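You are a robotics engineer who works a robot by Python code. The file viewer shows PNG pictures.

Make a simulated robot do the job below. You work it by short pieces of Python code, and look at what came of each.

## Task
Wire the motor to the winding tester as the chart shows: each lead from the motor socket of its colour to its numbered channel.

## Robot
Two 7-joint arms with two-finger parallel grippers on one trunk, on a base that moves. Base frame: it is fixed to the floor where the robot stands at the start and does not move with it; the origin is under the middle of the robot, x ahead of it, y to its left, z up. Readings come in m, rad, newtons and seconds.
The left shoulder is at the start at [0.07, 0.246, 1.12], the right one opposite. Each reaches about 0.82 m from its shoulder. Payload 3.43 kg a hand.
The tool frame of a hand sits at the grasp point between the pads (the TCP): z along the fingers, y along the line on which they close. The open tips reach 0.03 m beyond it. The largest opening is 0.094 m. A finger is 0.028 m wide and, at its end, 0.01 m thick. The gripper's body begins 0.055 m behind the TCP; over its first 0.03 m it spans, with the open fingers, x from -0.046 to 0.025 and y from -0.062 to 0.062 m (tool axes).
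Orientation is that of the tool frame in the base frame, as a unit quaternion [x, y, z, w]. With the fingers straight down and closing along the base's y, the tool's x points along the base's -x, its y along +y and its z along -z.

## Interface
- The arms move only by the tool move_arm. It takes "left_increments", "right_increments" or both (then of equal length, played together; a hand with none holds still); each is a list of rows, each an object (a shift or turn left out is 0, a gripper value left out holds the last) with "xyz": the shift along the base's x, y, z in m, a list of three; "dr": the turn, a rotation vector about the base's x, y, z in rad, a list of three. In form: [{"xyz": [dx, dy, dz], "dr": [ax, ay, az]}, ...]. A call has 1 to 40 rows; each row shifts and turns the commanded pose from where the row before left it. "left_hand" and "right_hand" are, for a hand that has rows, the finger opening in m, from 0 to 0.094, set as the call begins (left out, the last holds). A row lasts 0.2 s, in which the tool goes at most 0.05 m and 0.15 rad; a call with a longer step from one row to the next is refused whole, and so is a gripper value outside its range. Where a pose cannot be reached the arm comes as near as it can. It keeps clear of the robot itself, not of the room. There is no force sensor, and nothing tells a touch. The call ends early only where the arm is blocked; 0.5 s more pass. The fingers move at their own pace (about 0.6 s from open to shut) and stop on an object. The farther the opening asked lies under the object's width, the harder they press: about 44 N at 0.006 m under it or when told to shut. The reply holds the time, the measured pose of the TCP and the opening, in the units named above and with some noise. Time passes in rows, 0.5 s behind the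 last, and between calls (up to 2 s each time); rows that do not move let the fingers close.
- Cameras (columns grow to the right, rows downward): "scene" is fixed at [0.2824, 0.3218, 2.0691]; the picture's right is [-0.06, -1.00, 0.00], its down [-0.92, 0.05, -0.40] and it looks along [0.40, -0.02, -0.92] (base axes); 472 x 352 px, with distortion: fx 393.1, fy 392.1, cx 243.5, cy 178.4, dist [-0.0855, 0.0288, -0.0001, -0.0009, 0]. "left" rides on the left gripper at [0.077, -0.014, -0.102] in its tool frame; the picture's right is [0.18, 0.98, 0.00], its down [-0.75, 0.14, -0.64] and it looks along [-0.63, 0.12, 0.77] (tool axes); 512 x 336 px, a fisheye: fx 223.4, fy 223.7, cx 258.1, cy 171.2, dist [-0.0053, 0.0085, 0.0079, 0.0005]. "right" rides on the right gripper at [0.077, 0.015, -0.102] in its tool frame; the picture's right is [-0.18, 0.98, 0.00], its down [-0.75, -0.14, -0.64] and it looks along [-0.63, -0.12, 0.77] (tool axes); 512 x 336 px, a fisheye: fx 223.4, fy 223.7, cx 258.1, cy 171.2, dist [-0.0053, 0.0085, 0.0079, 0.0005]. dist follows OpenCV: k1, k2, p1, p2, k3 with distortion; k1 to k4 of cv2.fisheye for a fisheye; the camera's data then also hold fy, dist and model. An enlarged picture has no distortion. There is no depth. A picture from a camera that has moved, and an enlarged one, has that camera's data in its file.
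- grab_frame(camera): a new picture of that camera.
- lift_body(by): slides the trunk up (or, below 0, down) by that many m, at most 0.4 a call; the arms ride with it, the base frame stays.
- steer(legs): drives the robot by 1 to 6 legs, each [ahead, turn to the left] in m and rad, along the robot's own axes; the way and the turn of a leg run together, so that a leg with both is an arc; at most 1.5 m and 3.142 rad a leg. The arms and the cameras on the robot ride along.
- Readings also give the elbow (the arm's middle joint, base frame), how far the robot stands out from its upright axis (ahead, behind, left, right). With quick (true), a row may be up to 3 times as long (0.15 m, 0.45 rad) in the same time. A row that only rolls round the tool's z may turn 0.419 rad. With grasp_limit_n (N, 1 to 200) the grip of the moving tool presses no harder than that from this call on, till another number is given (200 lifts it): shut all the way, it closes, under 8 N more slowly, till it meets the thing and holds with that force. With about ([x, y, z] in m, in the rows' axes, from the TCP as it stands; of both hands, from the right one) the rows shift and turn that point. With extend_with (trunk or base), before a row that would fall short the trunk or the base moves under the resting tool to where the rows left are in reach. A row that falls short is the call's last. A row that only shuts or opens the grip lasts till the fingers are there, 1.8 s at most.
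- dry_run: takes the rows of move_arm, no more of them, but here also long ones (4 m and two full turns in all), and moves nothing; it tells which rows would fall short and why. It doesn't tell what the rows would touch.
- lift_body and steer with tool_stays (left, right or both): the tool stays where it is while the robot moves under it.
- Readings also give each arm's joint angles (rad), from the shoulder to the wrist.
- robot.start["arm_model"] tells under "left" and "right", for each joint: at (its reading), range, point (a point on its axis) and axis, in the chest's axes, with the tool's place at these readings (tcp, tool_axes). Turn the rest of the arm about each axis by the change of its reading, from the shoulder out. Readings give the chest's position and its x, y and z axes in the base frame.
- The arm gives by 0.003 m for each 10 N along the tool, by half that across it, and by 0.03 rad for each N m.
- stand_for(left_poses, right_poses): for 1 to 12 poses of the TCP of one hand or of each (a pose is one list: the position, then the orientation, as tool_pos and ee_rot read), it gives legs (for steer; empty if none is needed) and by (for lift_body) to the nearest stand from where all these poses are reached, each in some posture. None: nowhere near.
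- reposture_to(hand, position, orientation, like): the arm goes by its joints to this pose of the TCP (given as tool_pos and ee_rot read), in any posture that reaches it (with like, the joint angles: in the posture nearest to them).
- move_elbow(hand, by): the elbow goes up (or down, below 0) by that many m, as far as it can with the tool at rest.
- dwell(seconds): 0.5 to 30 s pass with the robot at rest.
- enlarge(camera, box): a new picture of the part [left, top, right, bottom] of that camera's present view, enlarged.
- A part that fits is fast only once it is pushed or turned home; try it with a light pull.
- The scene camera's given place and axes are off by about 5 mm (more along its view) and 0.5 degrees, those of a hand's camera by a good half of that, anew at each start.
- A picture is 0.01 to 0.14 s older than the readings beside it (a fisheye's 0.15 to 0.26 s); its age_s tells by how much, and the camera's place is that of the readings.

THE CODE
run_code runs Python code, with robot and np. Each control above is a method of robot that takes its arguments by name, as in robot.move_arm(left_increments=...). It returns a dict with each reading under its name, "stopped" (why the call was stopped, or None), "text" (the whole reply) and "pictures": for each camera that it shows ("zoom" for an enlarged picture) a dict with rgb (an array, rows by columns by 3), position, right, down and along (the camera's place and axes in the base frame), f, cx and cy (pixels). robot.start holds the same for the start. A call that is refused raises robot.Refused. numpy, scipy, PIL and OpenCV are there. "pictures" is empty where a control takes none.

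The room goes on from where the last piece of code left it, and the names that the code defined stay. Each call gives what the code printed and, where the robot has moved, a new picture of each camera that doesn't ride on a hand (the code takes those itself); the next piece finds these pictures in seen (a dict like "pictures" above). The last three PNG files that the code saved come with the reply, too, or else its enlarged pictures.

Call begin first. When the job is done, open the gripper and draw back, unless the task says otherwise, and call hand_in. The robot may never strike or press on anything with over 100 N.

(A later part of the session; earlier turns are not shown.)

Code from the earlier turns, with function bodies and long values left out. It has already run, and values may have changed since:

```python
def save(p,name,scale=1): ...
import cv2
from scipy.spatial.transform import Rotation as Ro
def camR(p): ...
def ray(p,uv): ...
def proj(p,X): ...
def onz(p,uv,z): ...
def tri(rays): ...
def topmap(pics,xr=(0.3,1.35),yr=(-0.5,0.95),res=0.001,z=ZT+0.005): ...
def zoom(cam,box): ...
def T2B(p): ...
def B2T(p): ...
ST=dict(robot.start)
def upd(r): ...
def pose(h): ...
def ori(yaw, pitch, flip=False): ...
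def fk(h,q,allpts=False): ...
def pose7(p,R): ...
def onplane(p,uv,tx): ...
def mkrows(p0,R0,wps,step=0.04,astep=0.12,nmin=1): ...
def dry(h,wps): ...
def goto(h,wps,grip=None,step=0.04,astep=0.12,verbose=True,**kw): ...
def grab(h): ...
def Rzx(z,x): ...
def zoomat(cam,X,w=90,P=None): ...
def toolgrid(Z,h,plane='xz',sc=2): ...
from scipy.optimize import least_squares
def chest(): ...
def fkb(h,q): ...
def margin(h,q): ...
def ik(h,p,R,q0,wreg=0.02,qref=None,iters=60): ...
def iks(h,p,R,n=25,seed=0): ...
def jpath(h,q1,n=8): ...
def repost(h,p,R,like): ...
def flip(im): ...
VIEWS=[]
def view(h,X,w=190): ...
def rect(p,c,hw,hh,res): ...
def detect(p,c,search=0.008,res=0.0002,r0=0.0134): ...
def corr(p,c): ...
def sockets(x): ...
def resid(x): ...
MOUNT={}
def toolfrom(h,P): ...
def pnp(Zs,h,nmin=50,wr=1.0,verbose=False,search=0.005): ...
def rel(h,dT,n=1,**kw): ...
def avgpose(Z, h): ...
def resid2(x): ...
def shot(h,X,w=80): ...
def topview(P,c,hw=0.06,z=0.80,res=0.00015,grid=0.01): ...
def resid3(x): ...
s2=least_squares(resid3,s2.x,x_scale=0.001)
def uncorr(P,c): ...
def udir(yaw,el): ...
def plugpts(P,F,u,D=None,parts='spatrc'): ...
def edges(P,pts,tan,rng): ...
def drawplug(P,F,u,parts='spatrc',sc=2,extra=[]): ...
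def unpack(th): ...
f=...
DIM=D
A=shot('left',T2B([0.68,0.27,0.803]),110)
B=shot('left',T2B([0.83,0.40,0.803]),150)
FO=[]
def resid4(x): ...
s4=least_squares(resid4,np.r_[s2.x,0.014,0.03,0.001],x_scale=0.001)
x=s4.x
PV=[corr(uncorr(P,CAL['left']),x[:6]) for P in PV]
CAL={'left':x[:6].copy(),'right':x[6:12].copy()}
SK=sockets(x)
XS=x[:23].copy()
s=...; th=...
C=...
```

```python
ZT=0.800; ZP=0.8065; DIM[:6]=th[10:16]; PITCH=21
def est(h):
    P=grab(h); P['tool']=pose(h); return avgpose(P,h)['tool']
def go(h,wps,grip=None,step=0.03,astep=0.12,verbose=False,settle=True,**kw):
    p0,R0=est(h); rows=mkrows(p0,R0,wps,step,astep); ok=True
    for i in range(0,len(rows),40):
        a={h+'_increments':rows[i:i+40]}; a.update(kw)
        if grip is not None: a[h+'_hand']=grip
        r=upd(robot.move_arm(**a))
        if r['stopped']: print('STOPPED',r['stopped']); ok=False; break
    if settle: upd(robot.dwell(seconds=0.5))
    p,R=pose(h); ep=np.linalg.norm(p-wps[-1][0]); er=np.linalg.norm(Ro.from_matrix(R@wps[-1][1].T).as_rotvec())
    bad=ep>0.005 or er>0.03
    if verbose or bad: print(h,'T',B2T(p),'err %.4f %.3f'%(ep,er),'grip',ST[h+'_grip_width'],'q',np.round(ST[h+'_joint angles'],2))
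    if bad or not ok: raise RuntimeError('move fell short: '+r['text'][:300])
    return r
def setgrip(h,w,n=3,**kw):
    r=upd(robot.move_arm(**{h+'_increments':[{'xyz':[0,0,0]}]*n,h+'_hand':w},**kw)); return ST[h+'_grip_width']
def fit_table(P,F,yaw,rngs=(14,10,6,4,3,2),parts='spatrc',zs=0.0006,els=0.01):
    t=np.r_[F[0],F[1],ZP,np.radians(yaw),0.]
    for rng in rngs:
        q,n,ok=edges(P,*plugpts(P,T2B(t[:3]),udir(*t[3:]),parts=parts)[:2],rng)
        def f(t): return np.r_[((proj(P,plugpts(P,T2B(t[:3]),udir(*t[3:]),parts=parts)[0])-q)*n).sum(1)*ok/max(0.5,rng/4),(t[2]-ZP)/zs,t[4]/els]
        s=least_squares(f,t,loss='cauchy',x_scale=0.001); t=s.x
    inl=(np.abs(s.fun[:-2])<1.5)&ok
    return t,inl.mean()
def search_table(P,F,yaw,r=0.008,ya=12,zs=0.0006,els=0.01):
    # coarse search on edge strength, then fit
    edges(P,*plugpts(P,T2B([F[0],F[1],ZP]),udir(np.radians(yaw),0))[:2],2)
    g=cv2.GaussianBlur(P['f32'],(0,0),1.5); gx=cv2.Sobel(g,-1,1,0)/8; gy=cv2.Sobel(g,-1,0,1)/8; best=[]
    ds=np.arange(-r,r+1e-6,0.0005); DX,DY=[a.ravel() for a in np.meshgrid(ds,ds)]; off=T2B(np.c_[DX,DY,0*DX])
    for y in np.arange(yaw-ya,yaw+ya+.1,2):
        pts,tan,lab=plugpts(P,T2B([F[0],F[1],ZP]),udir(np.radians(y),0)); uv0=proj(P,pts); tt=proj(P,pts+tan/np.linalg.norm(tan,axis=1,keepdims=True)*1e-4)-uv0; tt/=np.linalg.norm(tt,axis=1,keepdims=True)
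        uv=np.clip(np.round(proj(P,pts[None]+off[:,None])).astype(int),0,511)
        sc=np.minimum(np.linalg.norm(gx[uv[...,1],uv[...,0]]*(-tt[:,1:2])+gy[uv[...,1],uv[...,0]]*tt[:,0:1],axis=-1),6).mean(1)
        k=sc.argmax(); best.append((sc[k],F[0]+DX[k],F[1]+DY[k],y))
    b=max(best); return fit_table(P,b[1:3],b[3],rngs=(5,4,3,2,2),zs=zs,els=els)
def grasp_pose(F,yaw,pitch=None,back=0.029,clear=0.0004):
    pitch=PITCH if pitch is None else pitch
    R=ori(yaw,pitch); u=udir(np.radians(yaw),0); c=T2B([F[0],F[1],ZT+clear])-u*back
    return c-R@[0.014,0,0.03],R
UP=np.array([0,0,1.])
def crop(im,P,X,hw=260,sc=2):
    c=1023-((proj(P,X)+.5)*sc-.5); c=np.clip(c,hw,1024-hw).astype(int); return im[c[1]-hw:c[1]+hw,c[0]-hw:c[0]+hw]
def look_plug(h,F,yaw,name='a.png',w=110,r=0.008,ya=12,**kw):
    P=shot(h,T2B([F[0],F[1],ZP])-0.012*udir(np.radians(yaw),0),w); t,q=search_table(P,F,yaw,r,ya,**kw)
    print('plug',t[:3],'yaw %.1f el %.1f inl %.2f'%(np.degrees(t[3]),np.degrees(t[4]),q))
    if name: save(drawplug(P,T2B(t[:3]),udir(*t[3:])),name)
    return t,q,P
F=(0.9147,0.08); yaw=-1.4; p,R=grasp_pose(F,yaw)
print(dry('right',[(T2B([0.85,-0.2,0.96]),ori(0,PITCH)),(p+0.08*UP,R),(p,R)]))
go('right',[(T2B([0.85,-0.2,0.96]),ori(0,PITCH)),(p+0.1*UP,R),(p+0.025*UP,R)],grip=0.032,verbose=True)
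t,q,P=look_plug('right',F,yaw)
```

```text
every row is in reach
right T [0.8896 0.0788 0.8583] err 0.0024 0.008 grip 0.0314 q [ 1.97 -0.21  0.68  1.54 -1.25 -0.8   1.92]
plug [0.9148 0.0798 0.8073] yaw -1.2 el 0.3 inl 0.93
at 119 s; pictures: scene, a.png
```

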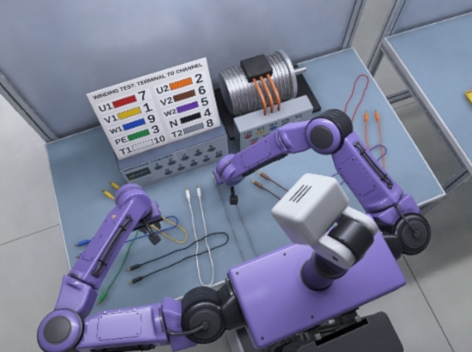

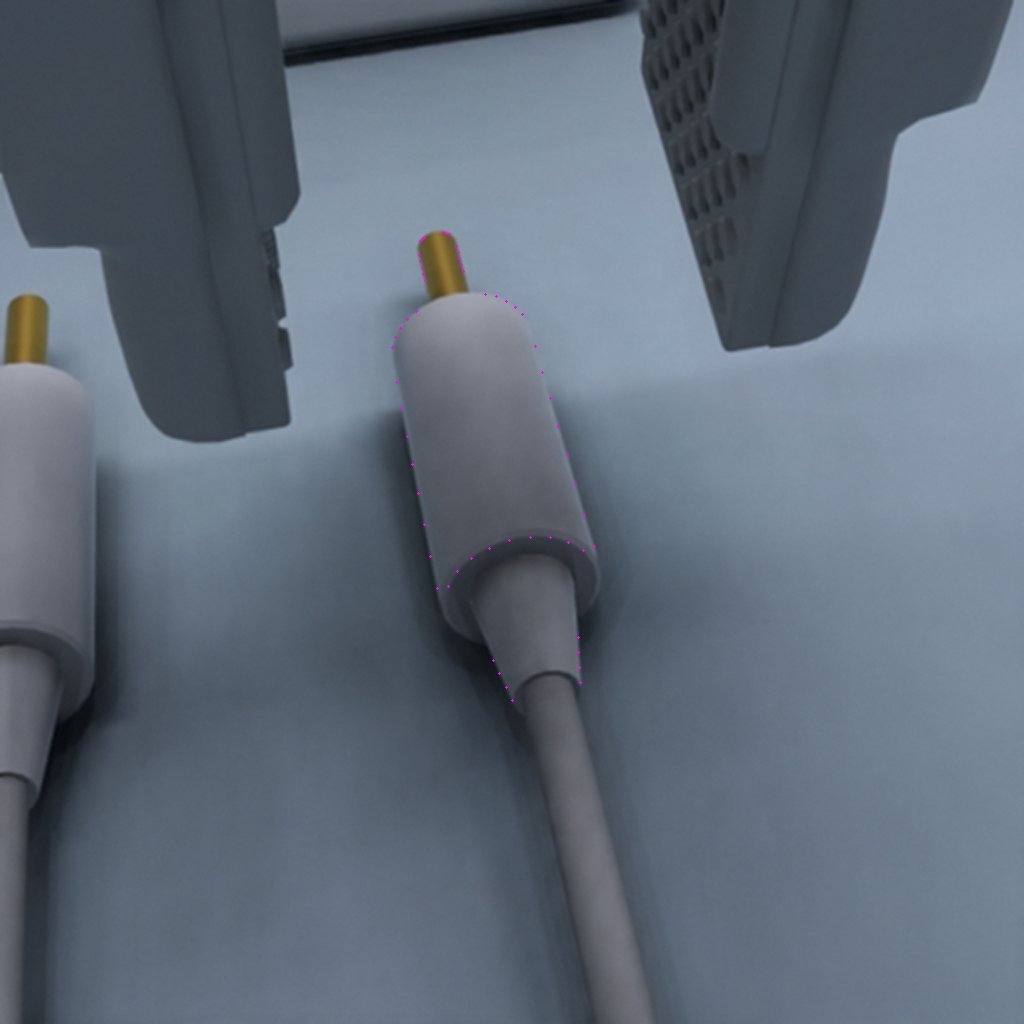

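```python
def intool(P,F,u):
    p,R=P['tool']; f=R.T@(F-p); d=R.T@u; return f,d
def show_tool(f,d): return 'F_tool(mm) %s pitch %.1f yaw %.1f'%(np.round(f*1000,1),np.degrees(np.arctan2(d[2],-d[0])),np.degrees(np.arcsin(d[1])))
def tdir(a,b): return np.array([-np.cos(a)*np.cos(b),np.sin(b),np.sin(a)*np.cos(b)])
HOLD={}
def fit_hand(P,f0,a0,rngs=(10,6,4,3,2,2),parts='patrc',ps=0.02):
    p,R=P['tool']; t=np.r_[f0,a0,0.]
    def W(t): return p+R@t[:3],R@tdir(t[3],t[4])
    for rng in rngs:
        q,n,ok=edges(P,*plugpts(P,*W(t),parts=parts)[:2],rng)
        def f(t): return np.r_[((proj(P,plugpts(P,*W(t),parts=parts)[0])-q)*n).sum(1)*ok/max(0.5,rng/4),(t[:3]-f0)/[0.0012,0.001,0.0012],(t[3]-a0)/ps,t[4]/0.02]
        s=least_squares(f,t,loss='cauchy',x_scale=0.001); t=s.x
    inl=(np.abs(s.fun[:-5])<1.5)&ok
    return t,inl.mean(),W(t)
def look_hand(h,name=None,rngs=(10,6,4,3,2,2),store=True,ps=0.02):
    f0,a0=HOLD[h][:3].copy(),HOLD[h][3]; p,R=pose(h); P=shot(h,p+R@(f0-0.012*tdir(a0,0)),90)
    t,q,(F,u)=fit_hand(P,f0,a0,rngs,ps=ps); print('hand',show_tool(t[:3],tdir(*t[3:])),'inl %.2f'%q,'grip',ST[h+'_grip_width'])
    if store: HOLD[h]=t
    if name: save(drawplug(P,F,u,'patrc'),name)
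    return t,q,P
def descend(h,t,P,pitch=None,back=0.029):
    dz=t[2]-ZP; p,R=grasp_pose(t[:2],np.degrees(t[3]),pitch,back); p=p+dz*UP
    go(h,[(p+0.012*UP,R),(p+0.002*UP,R)],step=0.01)
    t2,q,P=look_plug(h,t[:2],np.degrees(t[3]),None,r=0.003,ya=4,w=90)
    p,R=grasp_pose(t2[:2],np.degrees(t2[3]),pitch,back); p=p+(t2[2]-ZP)*UP
    d=B2T(p-P['tool'][0]); print('last step',d*1000); d[2]=max(d[2],-0.004)
    rel(h,d,1); upd(robot.dwell(seconds=0.5))
    t3,q,P=look_plug(h,t2[:2],np.degrees(t2[3]),None,r=0.002,ya=2,w=90)
    f,d=intool(P,T2B(t3[:3]),udir(*t3[3:])); print('before closing',show_tool(f,d),'tip clearance %.1f'%(1000*((P['tool'][0]+P['tool'][1]@[0.014,0,0.03])[2]-(t3[2]-0.0065))))
    HOLD[h]=np.r_[f[0],0,f[2],np.arctan2(d[2],-d[0]),0]
    return P
h='right'; P=descend(h,t,P)
print(setgrip(h,0.0)); look_hand(h,'a.png')
rel(h,[0,0,0.04],3); upd(robot.dwell(seconds=0.5)); look_hand(h,'b.png')
save(flip(grab(h)),'c.png',2)
```

```text
plug [0.9129 0.0794 0.8074] yaw -1.3 el 0.2 inl 0.93
last step [-0.2342 -0.9608 -1.1147]
plug [0.9132 0.08   0.8066] yaw -1.3 el 0.2 inl 0.86
before closing F_tool(mm) [-15.1  -0.2  34.7] pitch 21.1 yaw 0.1 tip clearance 0.3
0.0111
hand F_tool(mm) [-15.2   0.   34. ] pitch 21.4 yaw -0.3 inl 0.56 grip 0.0111
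hand F_tool(mm) [-16.5  -0.2  35.8] pitch 20.2 yaw -0.3 inl 0.60 grip 0.0111
at 125 s; pictures: scene, a.png, b.png, c.png
```

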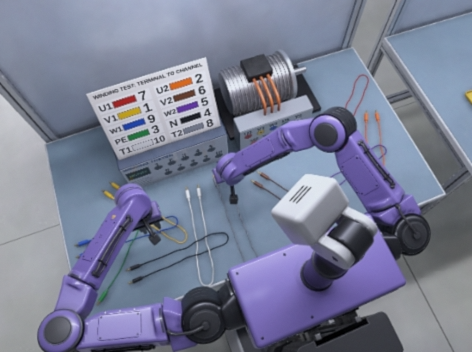

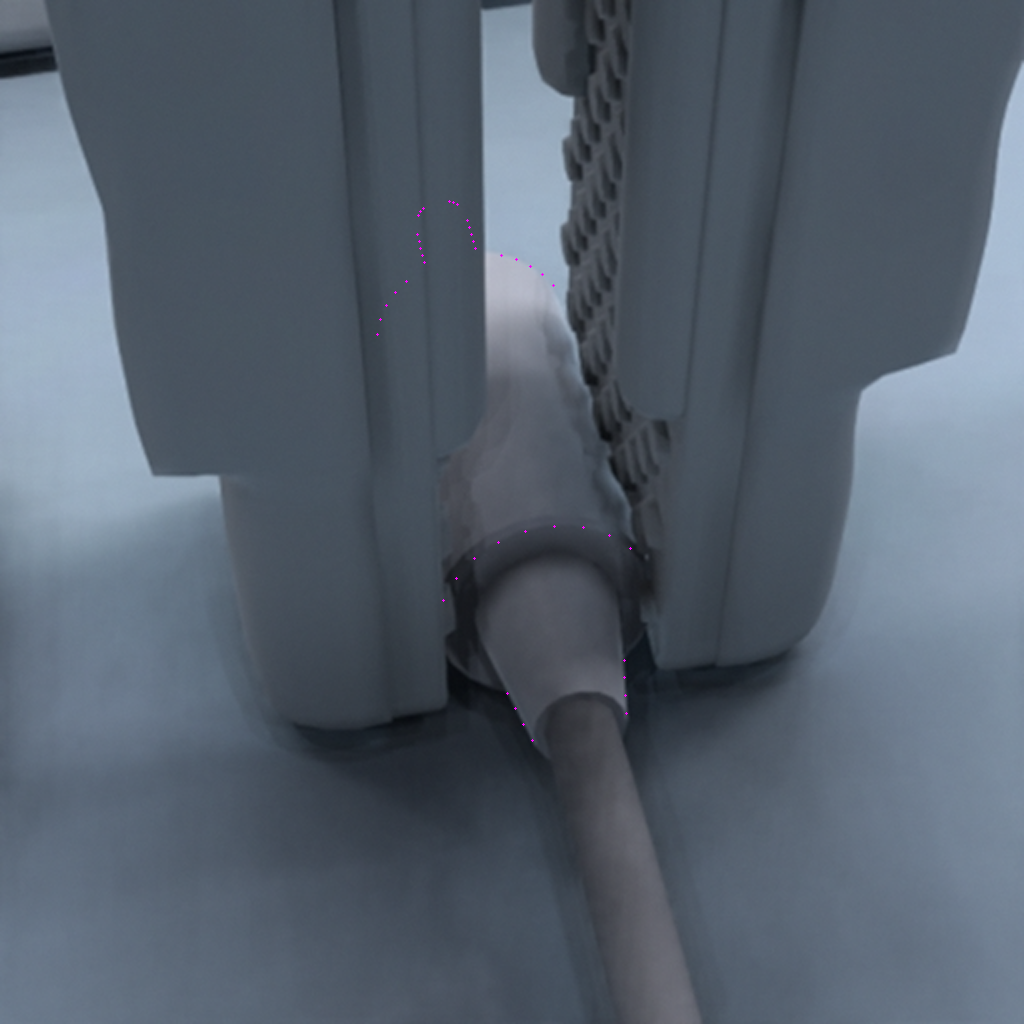

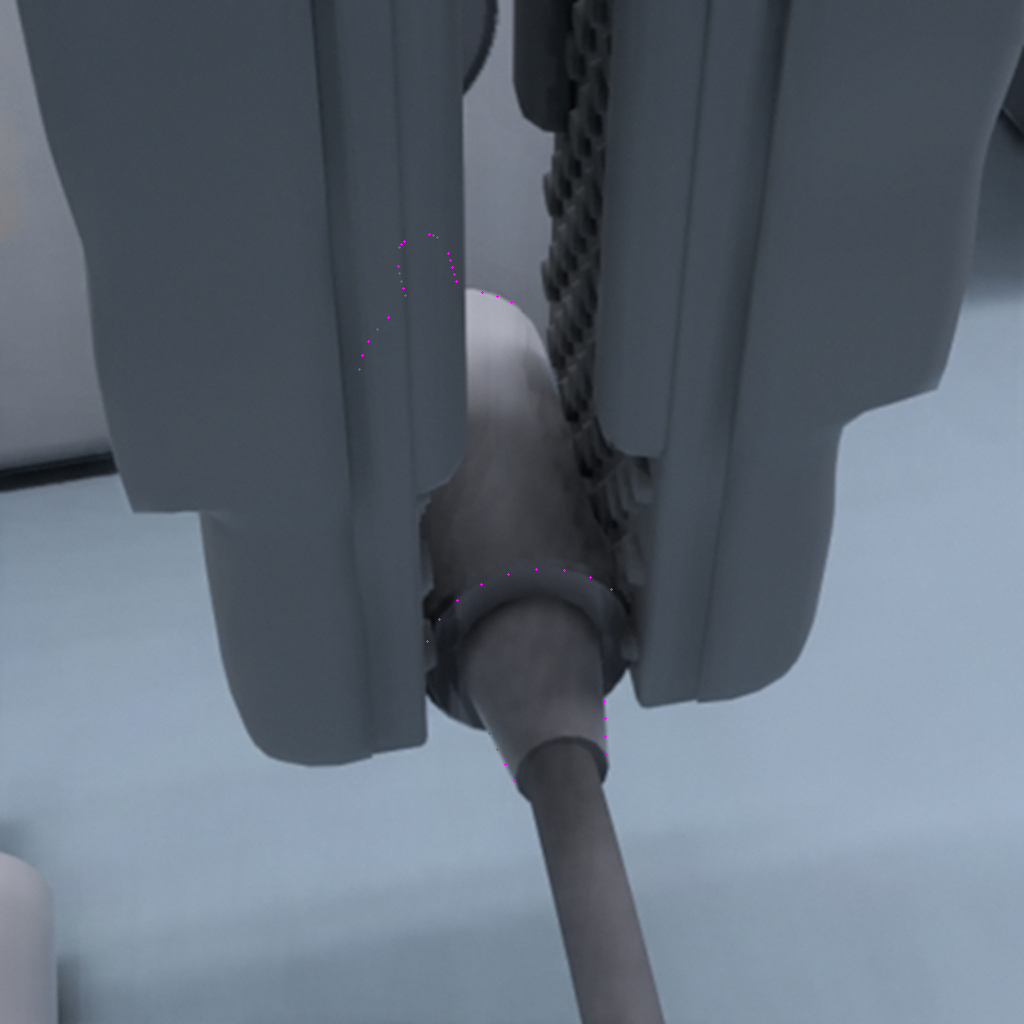

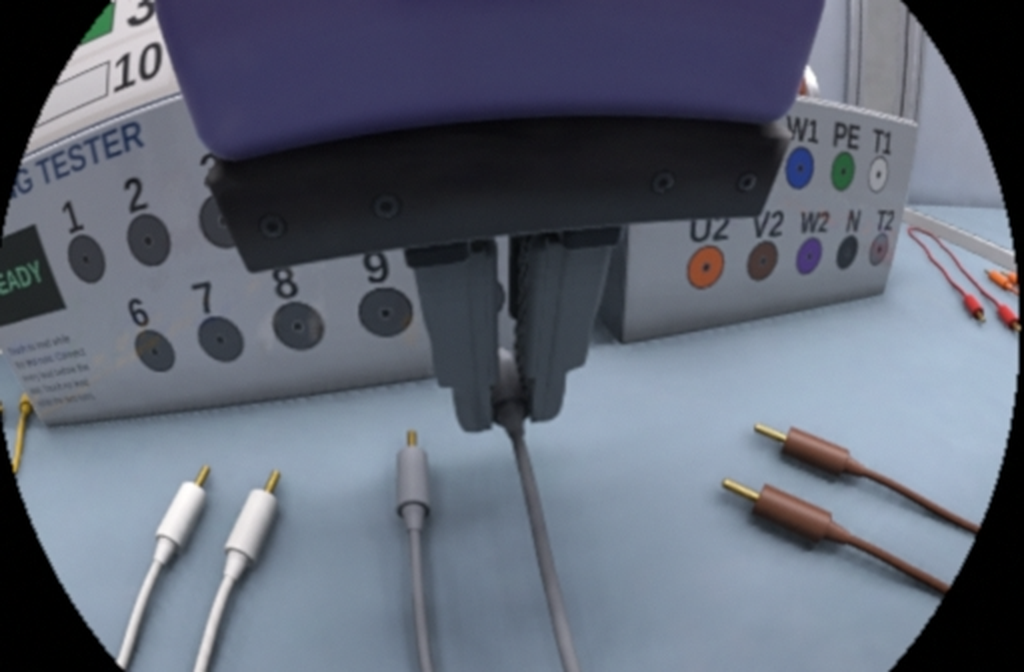

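```python
HOLD['right']=np.r_[-0.0151,0,0.0345,np.radians(21.1),0]
def plug_target(h,name,gap,dz=0,dy=0):
    # tool pose that puts the pin tip 'gap' before the socket (negative: inside)
    f,a,b=HOLD[h][:3],HOLD[h][3],HOLD[h][4]; R=ori(0,np.degrees(a)); 
    R=Ro.from_euler('z',-np.arctan2(B2T(R@tdir(a,b))[1],B2T(R@tdir(a,b))[0])).as_matrix()@R
    F=T2B(SK[name]+[-(gap+0.016),dy,dz]); return F-R@f,R
p,R=plug_target('right','T2',0.02); p0,R0=pose('right')
go('right',[(p0+0.02*UP,R0),(p+0.02*UP-T2B([0.02,0,0]),R),(p,R)],step=0.02,verbose=True)
def cam_pose(h,C,X,up=None,px=(0,-45)):
    # tool pose that puts the camera at C with X seen at offset px from the picture centre, gripper side up
    t,M=MOUNT[h]; d=X-C; d/=np.linalg.norm(d); a=np.array([px[0],px[1]])/223.4; n=np.linalg.norm(a)+1e-9
    dl=M@np.r_[a/n*np.sin(n),np.cos(n)]; yh=np.cross(UP,d); yh/=np.linalg.norm(yh)
    R=Ro.align_vectors([d,yh],[dl,[0,1,0]],weights=[100,1])[0].as_matrix(); return C-R@t,R
X=T2B(SK['T2']-[0.01,0,0]); po,Ro_=cam_pose('left',T2B([0.86,0.03,0.98]),X,px=(0,-20))
print(B2T(po),B2T(Ro_[:,2]),'tips',B2T(po+0.03*Ro_[:,2]))
print(dry('left',[(T2B([0.80,0.15,1.0]),ori(-40,20)),(po,Ro_)]))
```

```text
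right T [ 0.9157 -0.2403  0.8723] err 0.0014 0.004 grip 0.0111 q [ 2.21  0.56  0.27  1.91 -1.66 -0.49  1.46]
[ 0.905  -0.0806  0.931 ] [ 0.1098 -0.5016 -0.8581] tips [ 0.9083 -0.0956  0.9053]
every row is in reach
at 130 s; pictures: scene
```

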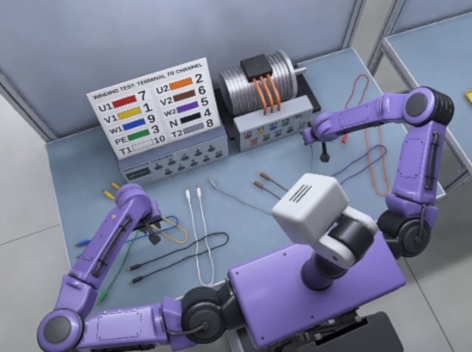

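```python
po,Ro_=cam_pose('left',T2B([0.82,0.03,0.98]),X,px=(0,-50)); print(B2T(po),B2T(Ro_[:,2]))
go('left',[(T2B([0.80,0.15,1.0]),ori(-40,20)),(po,Ro_)],grip=0.094,verbose=True)
def rawshot(h,X,w,P):
    Z=zoomat(h,X,w,P); Z['tool']=pose(h); Z['h']=h; return avgpose(Z,h)
def locate(h,extra=None,nmax=5,verbose=False):
    # true camera/tool pose from the socket rings; returns corrected zooms, tool pose
    P=grab(h); cand=[]; closed=ST[h+'_grip_width']<0.05
    for n,s in SK.items():
        X=T2B(s); u=proj(P,X); v=X-P['position']; dist=np.linalg.norm(v)
        if np.hypot(u[0]-258,u[1]-171)>225 or not 15<u[1]<320 or dist>0.36: continue
        p,R=pose(h); c=R.T@(P['position']-p); d=R.T@v/dist; hid=False; w=ST[h+'_grip_width']/2
        for k in np.arange(0.03,min(dist,0.2),0.003):
            q=c+d*k
            if (abs(q[0])<0.027 and abs(q[1])<0.062 and -0.1<q[2]<-0.054) or (abs(q[0])<0.017 and w-0.003<abs(q[1])<w+0.019 and -0.06<q[2]<0.032): hid=True; break
        if not hid: cand.append((dist+(0.1 if n in DONE else 0),n))
    cand=[n for _,n in sorted(cand)[:nmax]]; ob=[]; Zs=[]
    for n in cand:
        Z=corr(rawshot(h,T2B(SK[n]),80,P),CAL[h]); d=detect(Z,SK[n],search=0.004,r0=0.0136)
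        if d and d['n']>=36 and abs(d['r']-0.01365)<0.0004: ob.append((Z,n,d['uv'],d['n']))
    Z0=corr(rawshot(h,extra if extra is not None else pose(h)[0],80,P),CAL[h])
    c=np.zeros(6)
    if ob:
        def f(c): return np.concatenate([(proj(corr(Z,c),T2B(SK[n]))-uv)/(0.4 if m>60 else 0.8) for Z,n,uv,m in ob]+[c[:3]/0.0007,c[3:]/0.0025])
        s=least_squares(f,c,loss='soft_l1',x_scale=0.001); c=s.x
        if verbose: print(h,'rings',[(n,m) for Z,n,uv,m in ob],'rms %.2f'%np.sqrt((s.fun[:-6]**2).mean()),np.round(c*1000,1))
    else: print(h,'no rings seen')
    C=corr(Z0,c); p,R=Z0['tool']; D=camR(C)@np.linalg.inv(camR(Z0)); C['tool']=(C['position']+D@(p-Z0['position']),D@R); C['nr']=len(ob)
    return C
DONE=set()
def other(h): return 'left' if h=='right' else 'right'
def measure(h,name,obs=True,pic='a.png',verbose=True,parts='pat'):
    H=locate(h,pose(h)[0]+pose(h)[1]@[0,0,0.025],verbose=verbose); p,R=H['tool']; F=p+R@HOLD[h][:3]; u=R@tdir(*HOLD[h][3:])
    e=B2T(F+0.016*u)-SK[name]; ut=B2T(u); ang=np.degrees([np.arctan2(ut[1],ut[0]),np.arcsin(ut[2])])
    if verbose: print('own: tip-socket mm',np.round(e*1000,1),'yaw,el',np.round(ang,1))
    O=None
    if obs:
        O=locate(other(h),F+0.004*u,verbose=verbose); t0=np.r_[B2T(F),np.radians(ang)]; t=t0.copy()
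        if e[0]<-0.0005:
          for rng in (8,5,3,2):
            q,n,ok=edges(O,*plugpts(O,T2B(t[:3]),udir(*t[3:]),parts=parts)[:2],rng)
            def f(t): return np.r_[((proj(O,plugpts(O,T2B(t[:3]),udir(*t[3:]),parts=parts)[0])-q)*n).sum(1)*ok/max(1.0,rng/4),(t[:3]-t0[:3])/[0.0008,0.0004,0.0006],(t[3:]-t0[3:])/0.015]
            s=least_squares(f,t,loss='cauchy',x_scale=0.001); t=s.x
          e2=B2T(T2B(t[:3])+0.016*udir(*t[3:]))-SK[name]
          if verbose: print('both: tip-socket mm',np.round(e2*1000,1),'yaw,el',np.round(np.degrees(t[3:]),1),'inl %.2f'%((np.abs(s.fun[:-5])<1.2)&ok).mean())
          O['e']=e2
        if pic: save(drawplug(O,T2B(t[:3]),udir(*t[3:]),parts,extra=[T2B(SK[name])]),pic)
    return e,H,O
e,H,O=measure('right','T2'); save(flip(H),'b.png',2); save(flip(grab('left')),'c.png',2)
```

```text
[ 0.8835 -0.0782  0.9499] [ 0.2415 -0.5909 -0.7698]
left T [ 0.8854 -0.078   0.9504] err 0.0020 0.003 grip 0.0939 q [ 1.55  0.32  1.34  1.68 -1.61 -0.77  0.53]
right rings [('N', 72), ('W2', 72), ('V1', 72), ('V2', 72), ('U2', 72)] rms 0.45 [-0.2  0.2  0.   0.1 -0.  -0.5]
own: tip-socket mm [-20.   -1.5  -0.6] yaw,el [ 0.2 -0.1]
left rings [('U1', 72), ('U2', 72), ('W1', 47), ('V2', 72), ('PE', 72)] rms 0.19 [-1.   0.1 -0.4  0.6 -1.6  0.5]
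both: tip-socket mm [-19.1  -0.5  -0. ] yaw,el [3.  4.5] inl 0.96
at 134 s; pictures: scene, a.png, b.png, c.png
```

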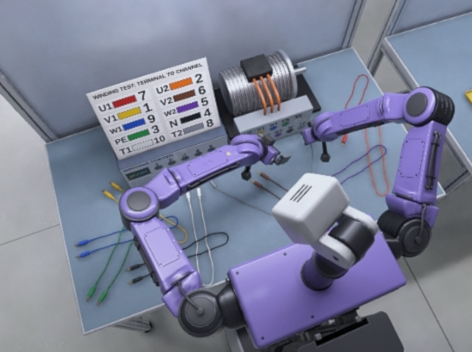

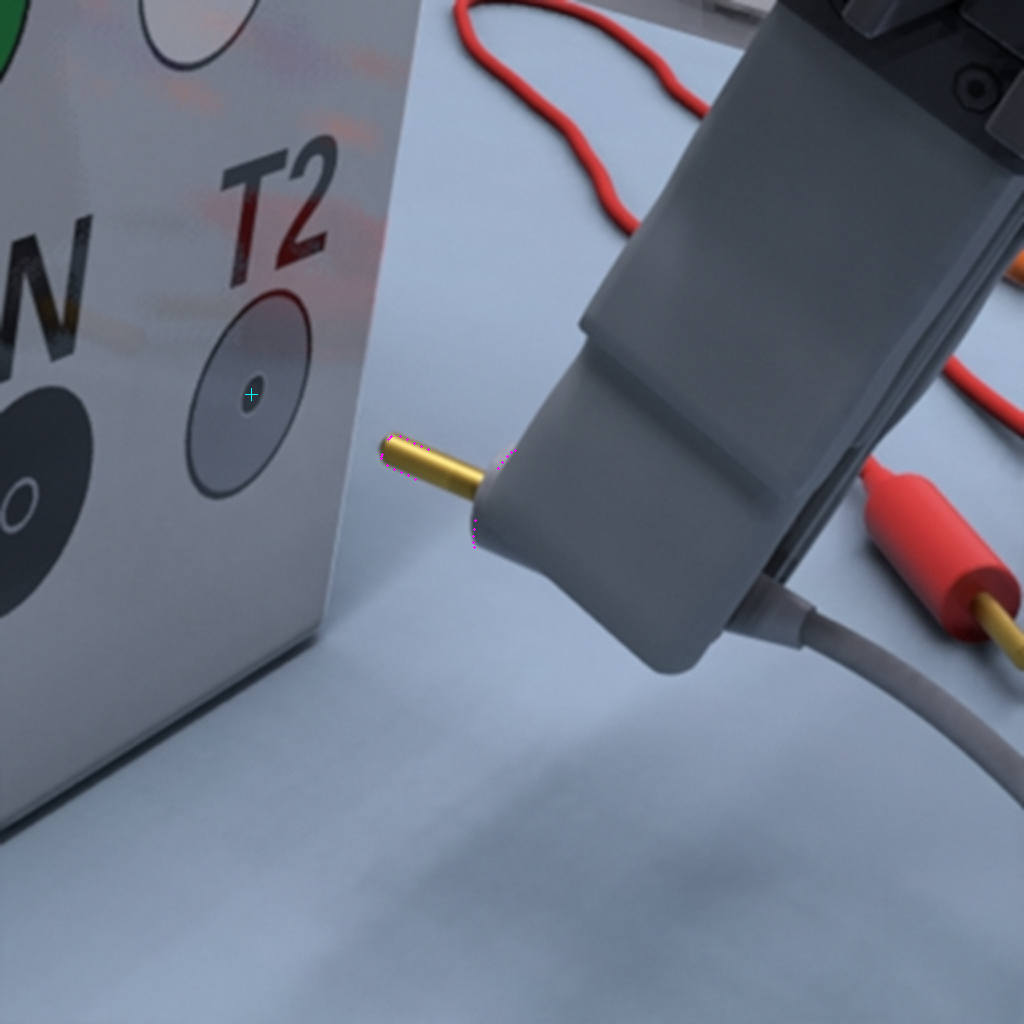

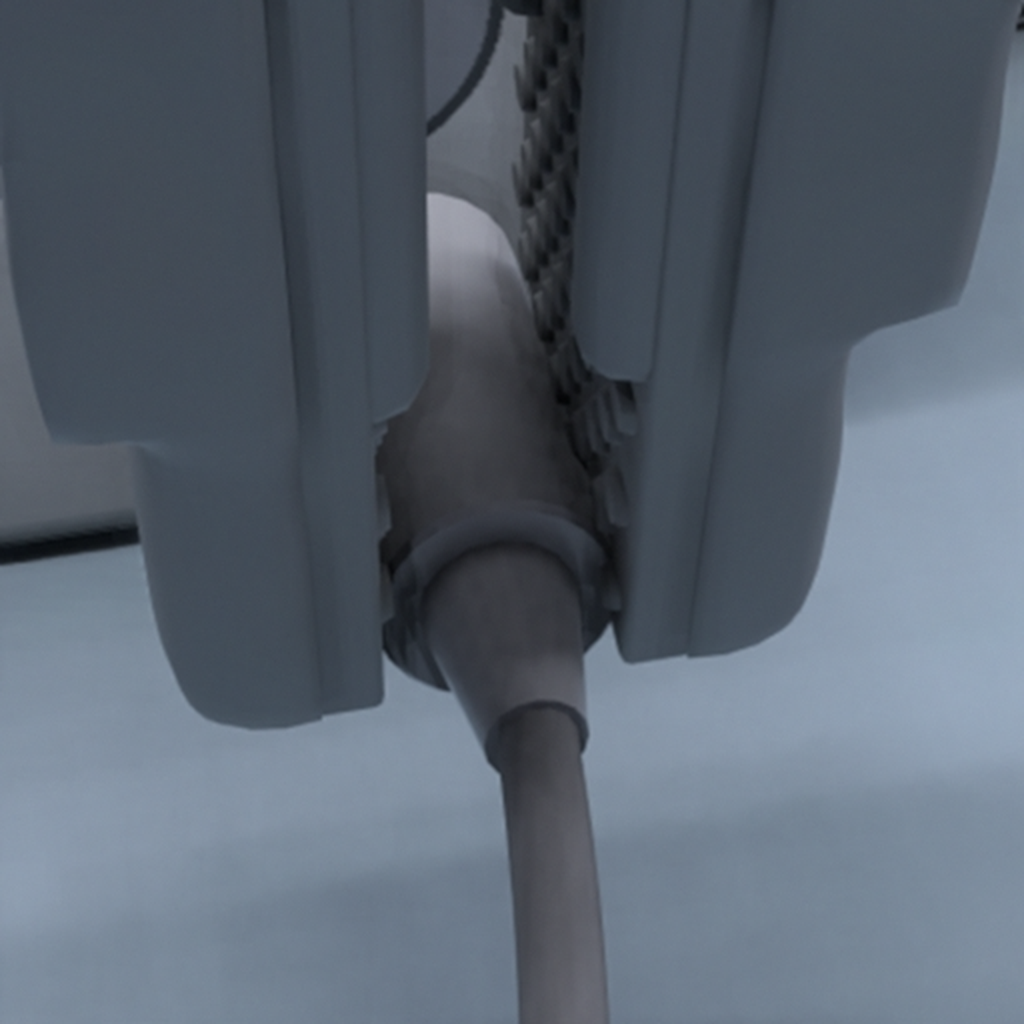

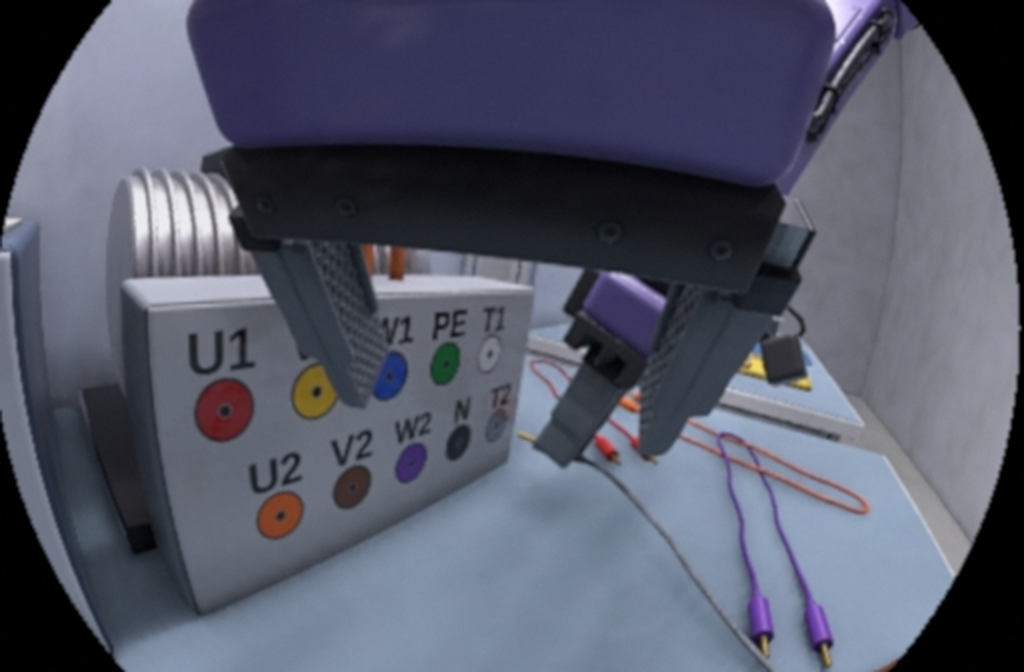

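```python
_pp=plugpts
def plugpts(P,F,u,D=None,parts='spatrc'):
    if 'P' not in parts: return _pp(P,F,u,D,parts)
    rb,lb,rp,lp=DIM[:4]; v=P['position']-F; t=v-u*(v@u); t/=np.linalg.norm(t); s=np.cross(u,t)
    a=np.linspace(0.005,0.014,8); pts=[F+u*k+sg*rp*s for sg in(1,-1) for k in a]; b=_pp(P,F,u,D,'t')
    return np.vstack([pts,b[0]]),np.vstack([[u]*16,b[1]]),['p']*16+b[2]
measure.__defaults__=(True,'a.png',True,'P')
def step(h,d,sz=0.004,**kw):
    n=max(1,int(np.ceil(np.linalg.norm(d)/sz))); r=rel(h,d,n,**kw); upd(robot.dwell(seconds=0.5))
    if r['stopped']: print('STOPPED',r['stopped'])
h='right'; e,H,O=measure(h,'T2',pic=None)
step(h,-(O['e']-[-0.003,0,0])); e,H,O=measure(h,'T2',pic='a.png')
if np.hypot(*O['e'][1:])>0.0005:
    step(h,-(O['e']-[-0.003,0,0])); e,H,O=measure(h,'T2',pic='a.png')
```

```text
right rings [('N', 72), ('W2', 72), ('V1', 72), ('V2', 72), ('U2', 72)] rms 0.45 [-0.2  0.2  0.   0.1 -0.  -0.5]
own: tip-socket mm [-20.   -1.5  -0.6] yaw,el [ 0.2 -0.1]
left rings [('U1', 72), ('U2', 72), ('W1', 46), ('V2', 72), ('PE', 72)] rms 0.23 [-1.   0.2 -0.4  0.7 -1.5  0.5]
both: tip-socket mm [-18.7  -1.4  -0.7] yaw,el [0.2 0. ] inl 1.00
right rings [('N', 72), ('W2', 72), ('V1', 72), ('V2', 72), ('U2', 72)] rms 0.37 [-0.5 -0.4  0.1  0.8 -0.7 -0.9]
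own: tip-socket mm [-4.3  0.4  0.7] yaw,el [ 0.2 -0.1]
left rings [('U1', 72), ('U2', 72), ('W1', 50), ('V2', 72), ('PE', 72)] rms 0.26 [-0.4  0.2  0.1 -0.1 -1.2  2. ]
both: tip-socket mm [-2.9  0.4  0.5] yaw,el [0.1 0.1] inl 1.00
right rings [('N', 72), ('W2', 72), ('V1', 72), ('V2', 72), ('U2', 72)] rms 0.67 [ 0.1 -0.  -0.3  0.   0.1 -0.4]
own: tip-socket mm [-3.9  0.3 -0.7] yaw,el [ 0.2 -0.1]
left rings [('U1', 72), ('U2', 72), ('W1', 50), ('V2', 72), ('PE', 72)] rms 0.17 [-0.3  0.3  0.1  0.2 -1.1  1.8]
both: tip-socket mm [-2.6  0.3 -0.8] yaw,el [0.2 0.1] inl 1.00
at 137 s; pictures: scene, a.png
```

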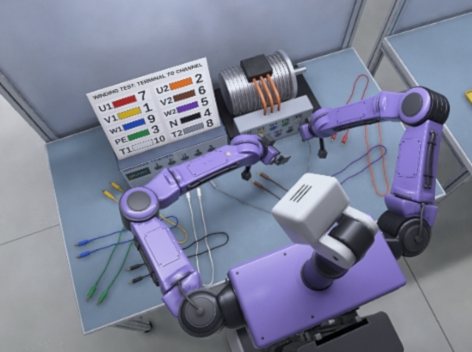

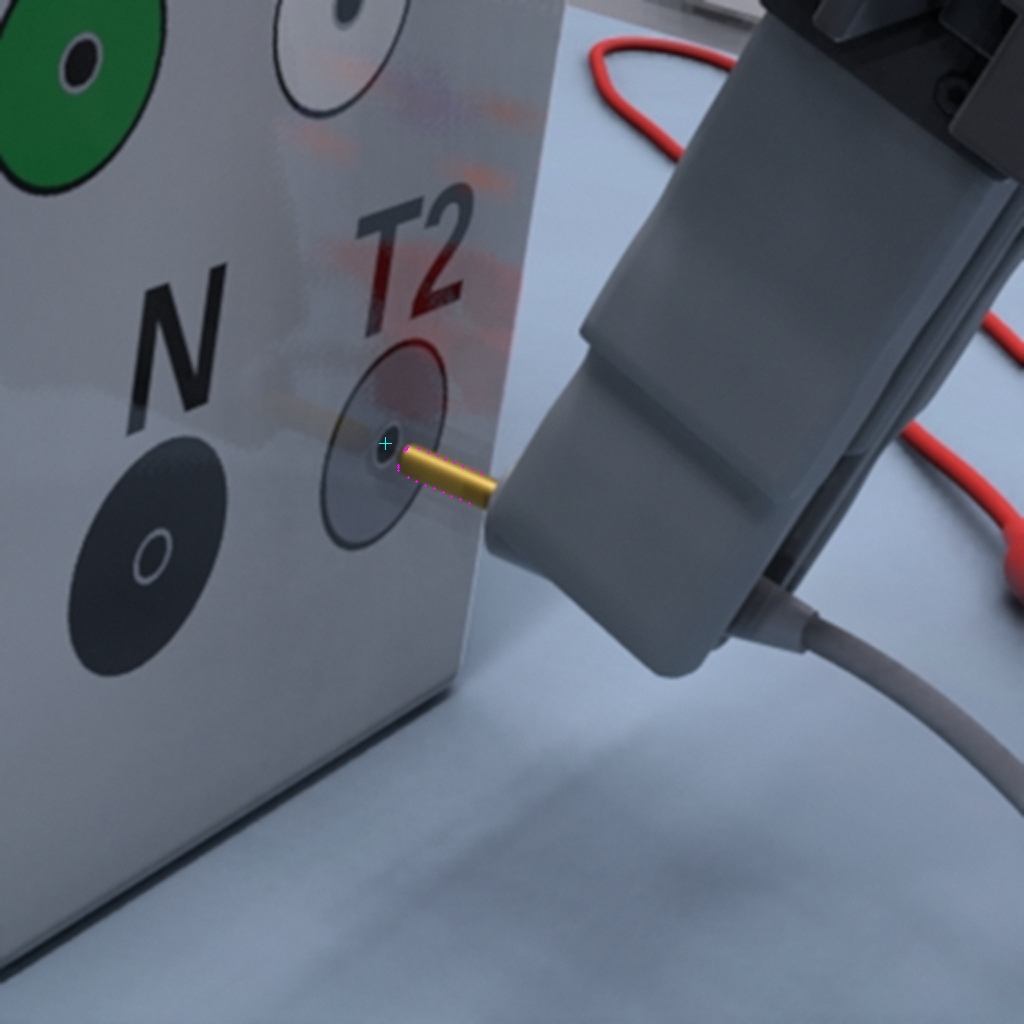

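```python
def adopt(h,e,H,O):
    HOLD[h][:3]+=H['tool'][1].T@T2B(O['e']-e)
adopt(h,e,H,O); e=O['e']
step(h,[0.004-e[0],-0.6*e[1],-0.6*e[2]],0.003); e,H,O=measure(h,'T2',pic='a.png')
```

```text
right rings [('N', 72), ('W2', 72), ('V1', 72), ('V2', 72), ('U2', 72)] rms 0.60 [-0.3 -0.6 -0.1  1.  -1.1 -0.1]
own: tip-socket mm [ 2.7 -0.  -0.2] yaw,el [ 0.1 -0.1]
left rings [('U1', 72), ('U2', 72), ('W1', 49), ('V2', 72), ('PE', 72)] rms 0.16 [-0.2  0.3 -0.   0.5 -2.3  1.2]
at 139 s; pictures: scene, a.png
```

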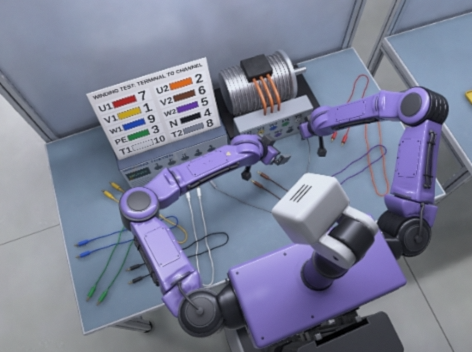

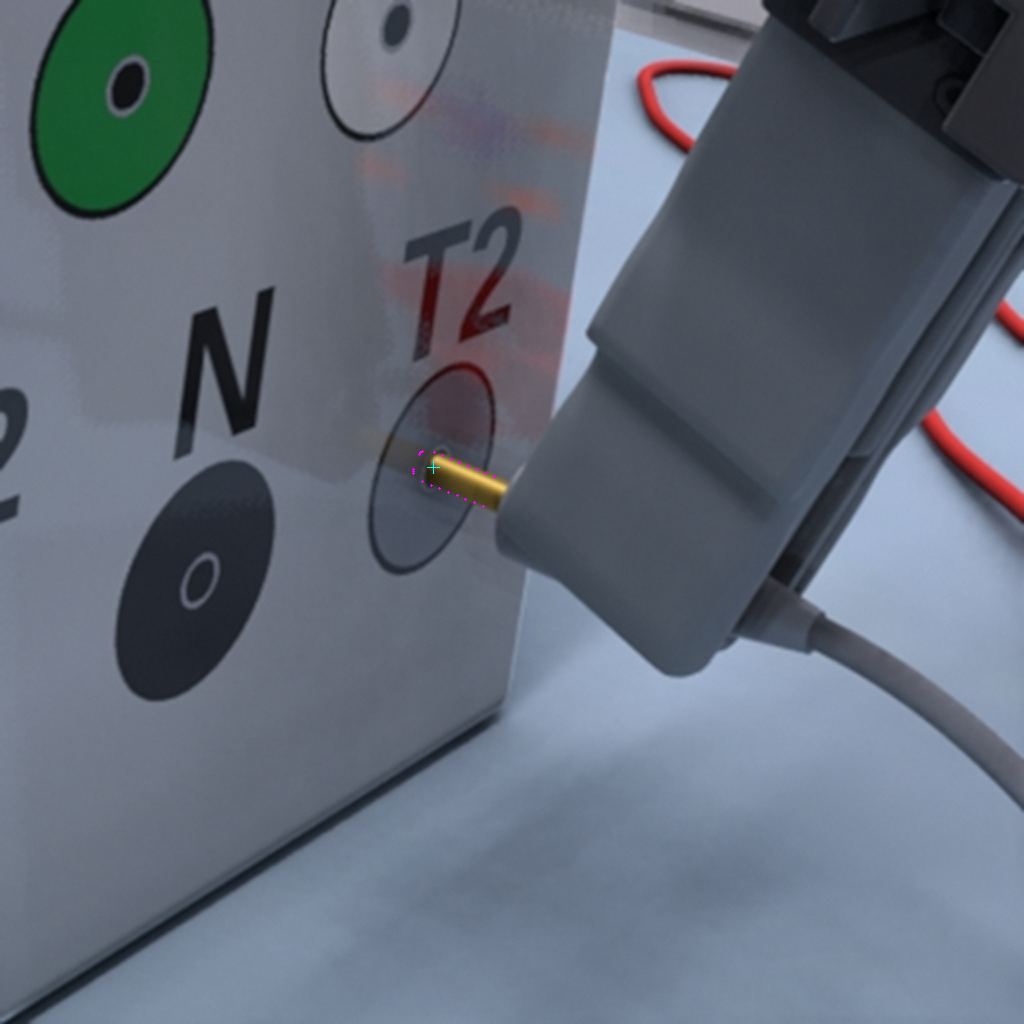

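```python
for i in range(3):
    step(h,[0.0045,0,0],0.003); e,H,O=measure(h,'T2',pic='a.png',verbose=False); print(np.round(e*1000,1),B2T(pose(h)[0]))
save(flip(grab('left')),'b.png',2)
```

```text
[ 4.8 -0.1 -0.1] [ 0.9399 -0.2396  0.8719]
[ 9.3 -0.1 -0.2] [ 0.9439 -0.2394  0.8727]
[11.2 -0.  -0.2] [ 0.9456 -0.2391  0.8724]
at 142 s; pictures: scene, a.png, b.png
```

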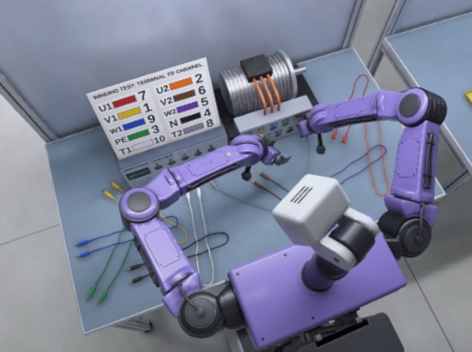

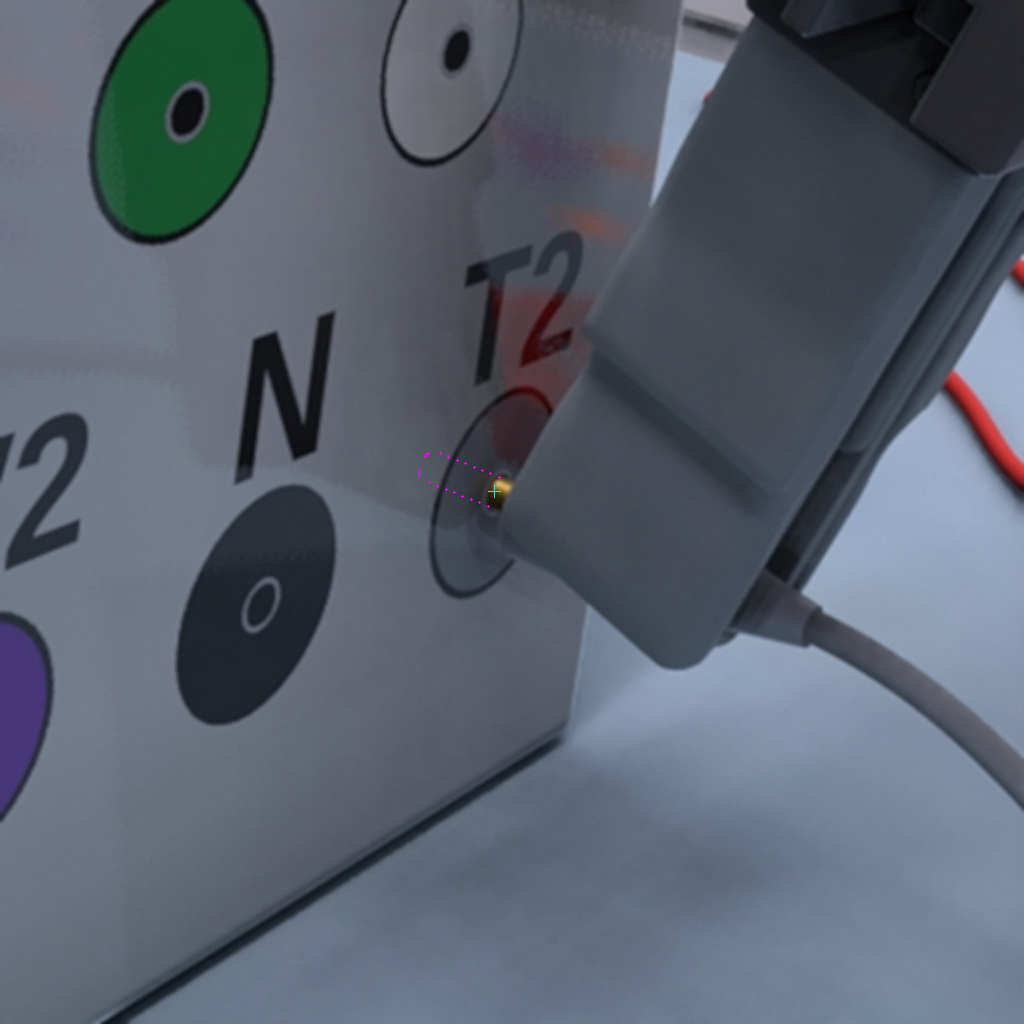

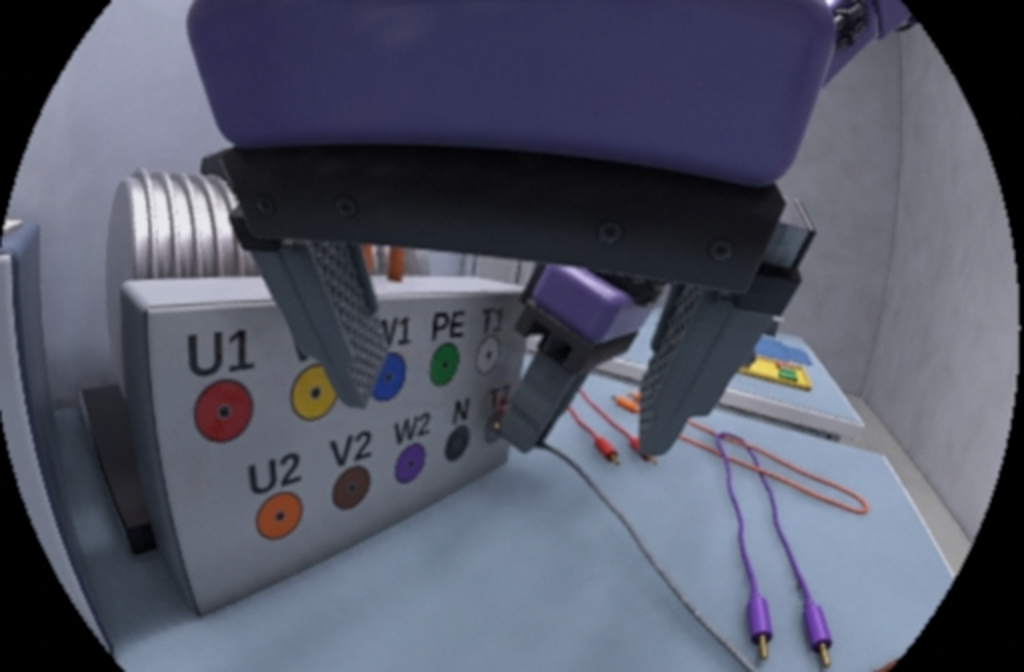

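```python
for i in range(2):
    step(h,[0.0025,0,0],0.003); e,H,O=measure(h,'T2',pic='a.png',verbose=False); print(np.round(e*1000,1),B2T(pose(h)[0]),ST['right_grip_width'])
save(flip(H),'b.png',2)
```

```text
[14.  -0.1 -0. ] [ 0.9494 -0.2385  0.8717] 0.0111
[15.9 -0.1 -0. ] [ 0.9511 -0.2394  0.8713] 0.0111
at 144 s; pictures: scene, a.png, b.png
```

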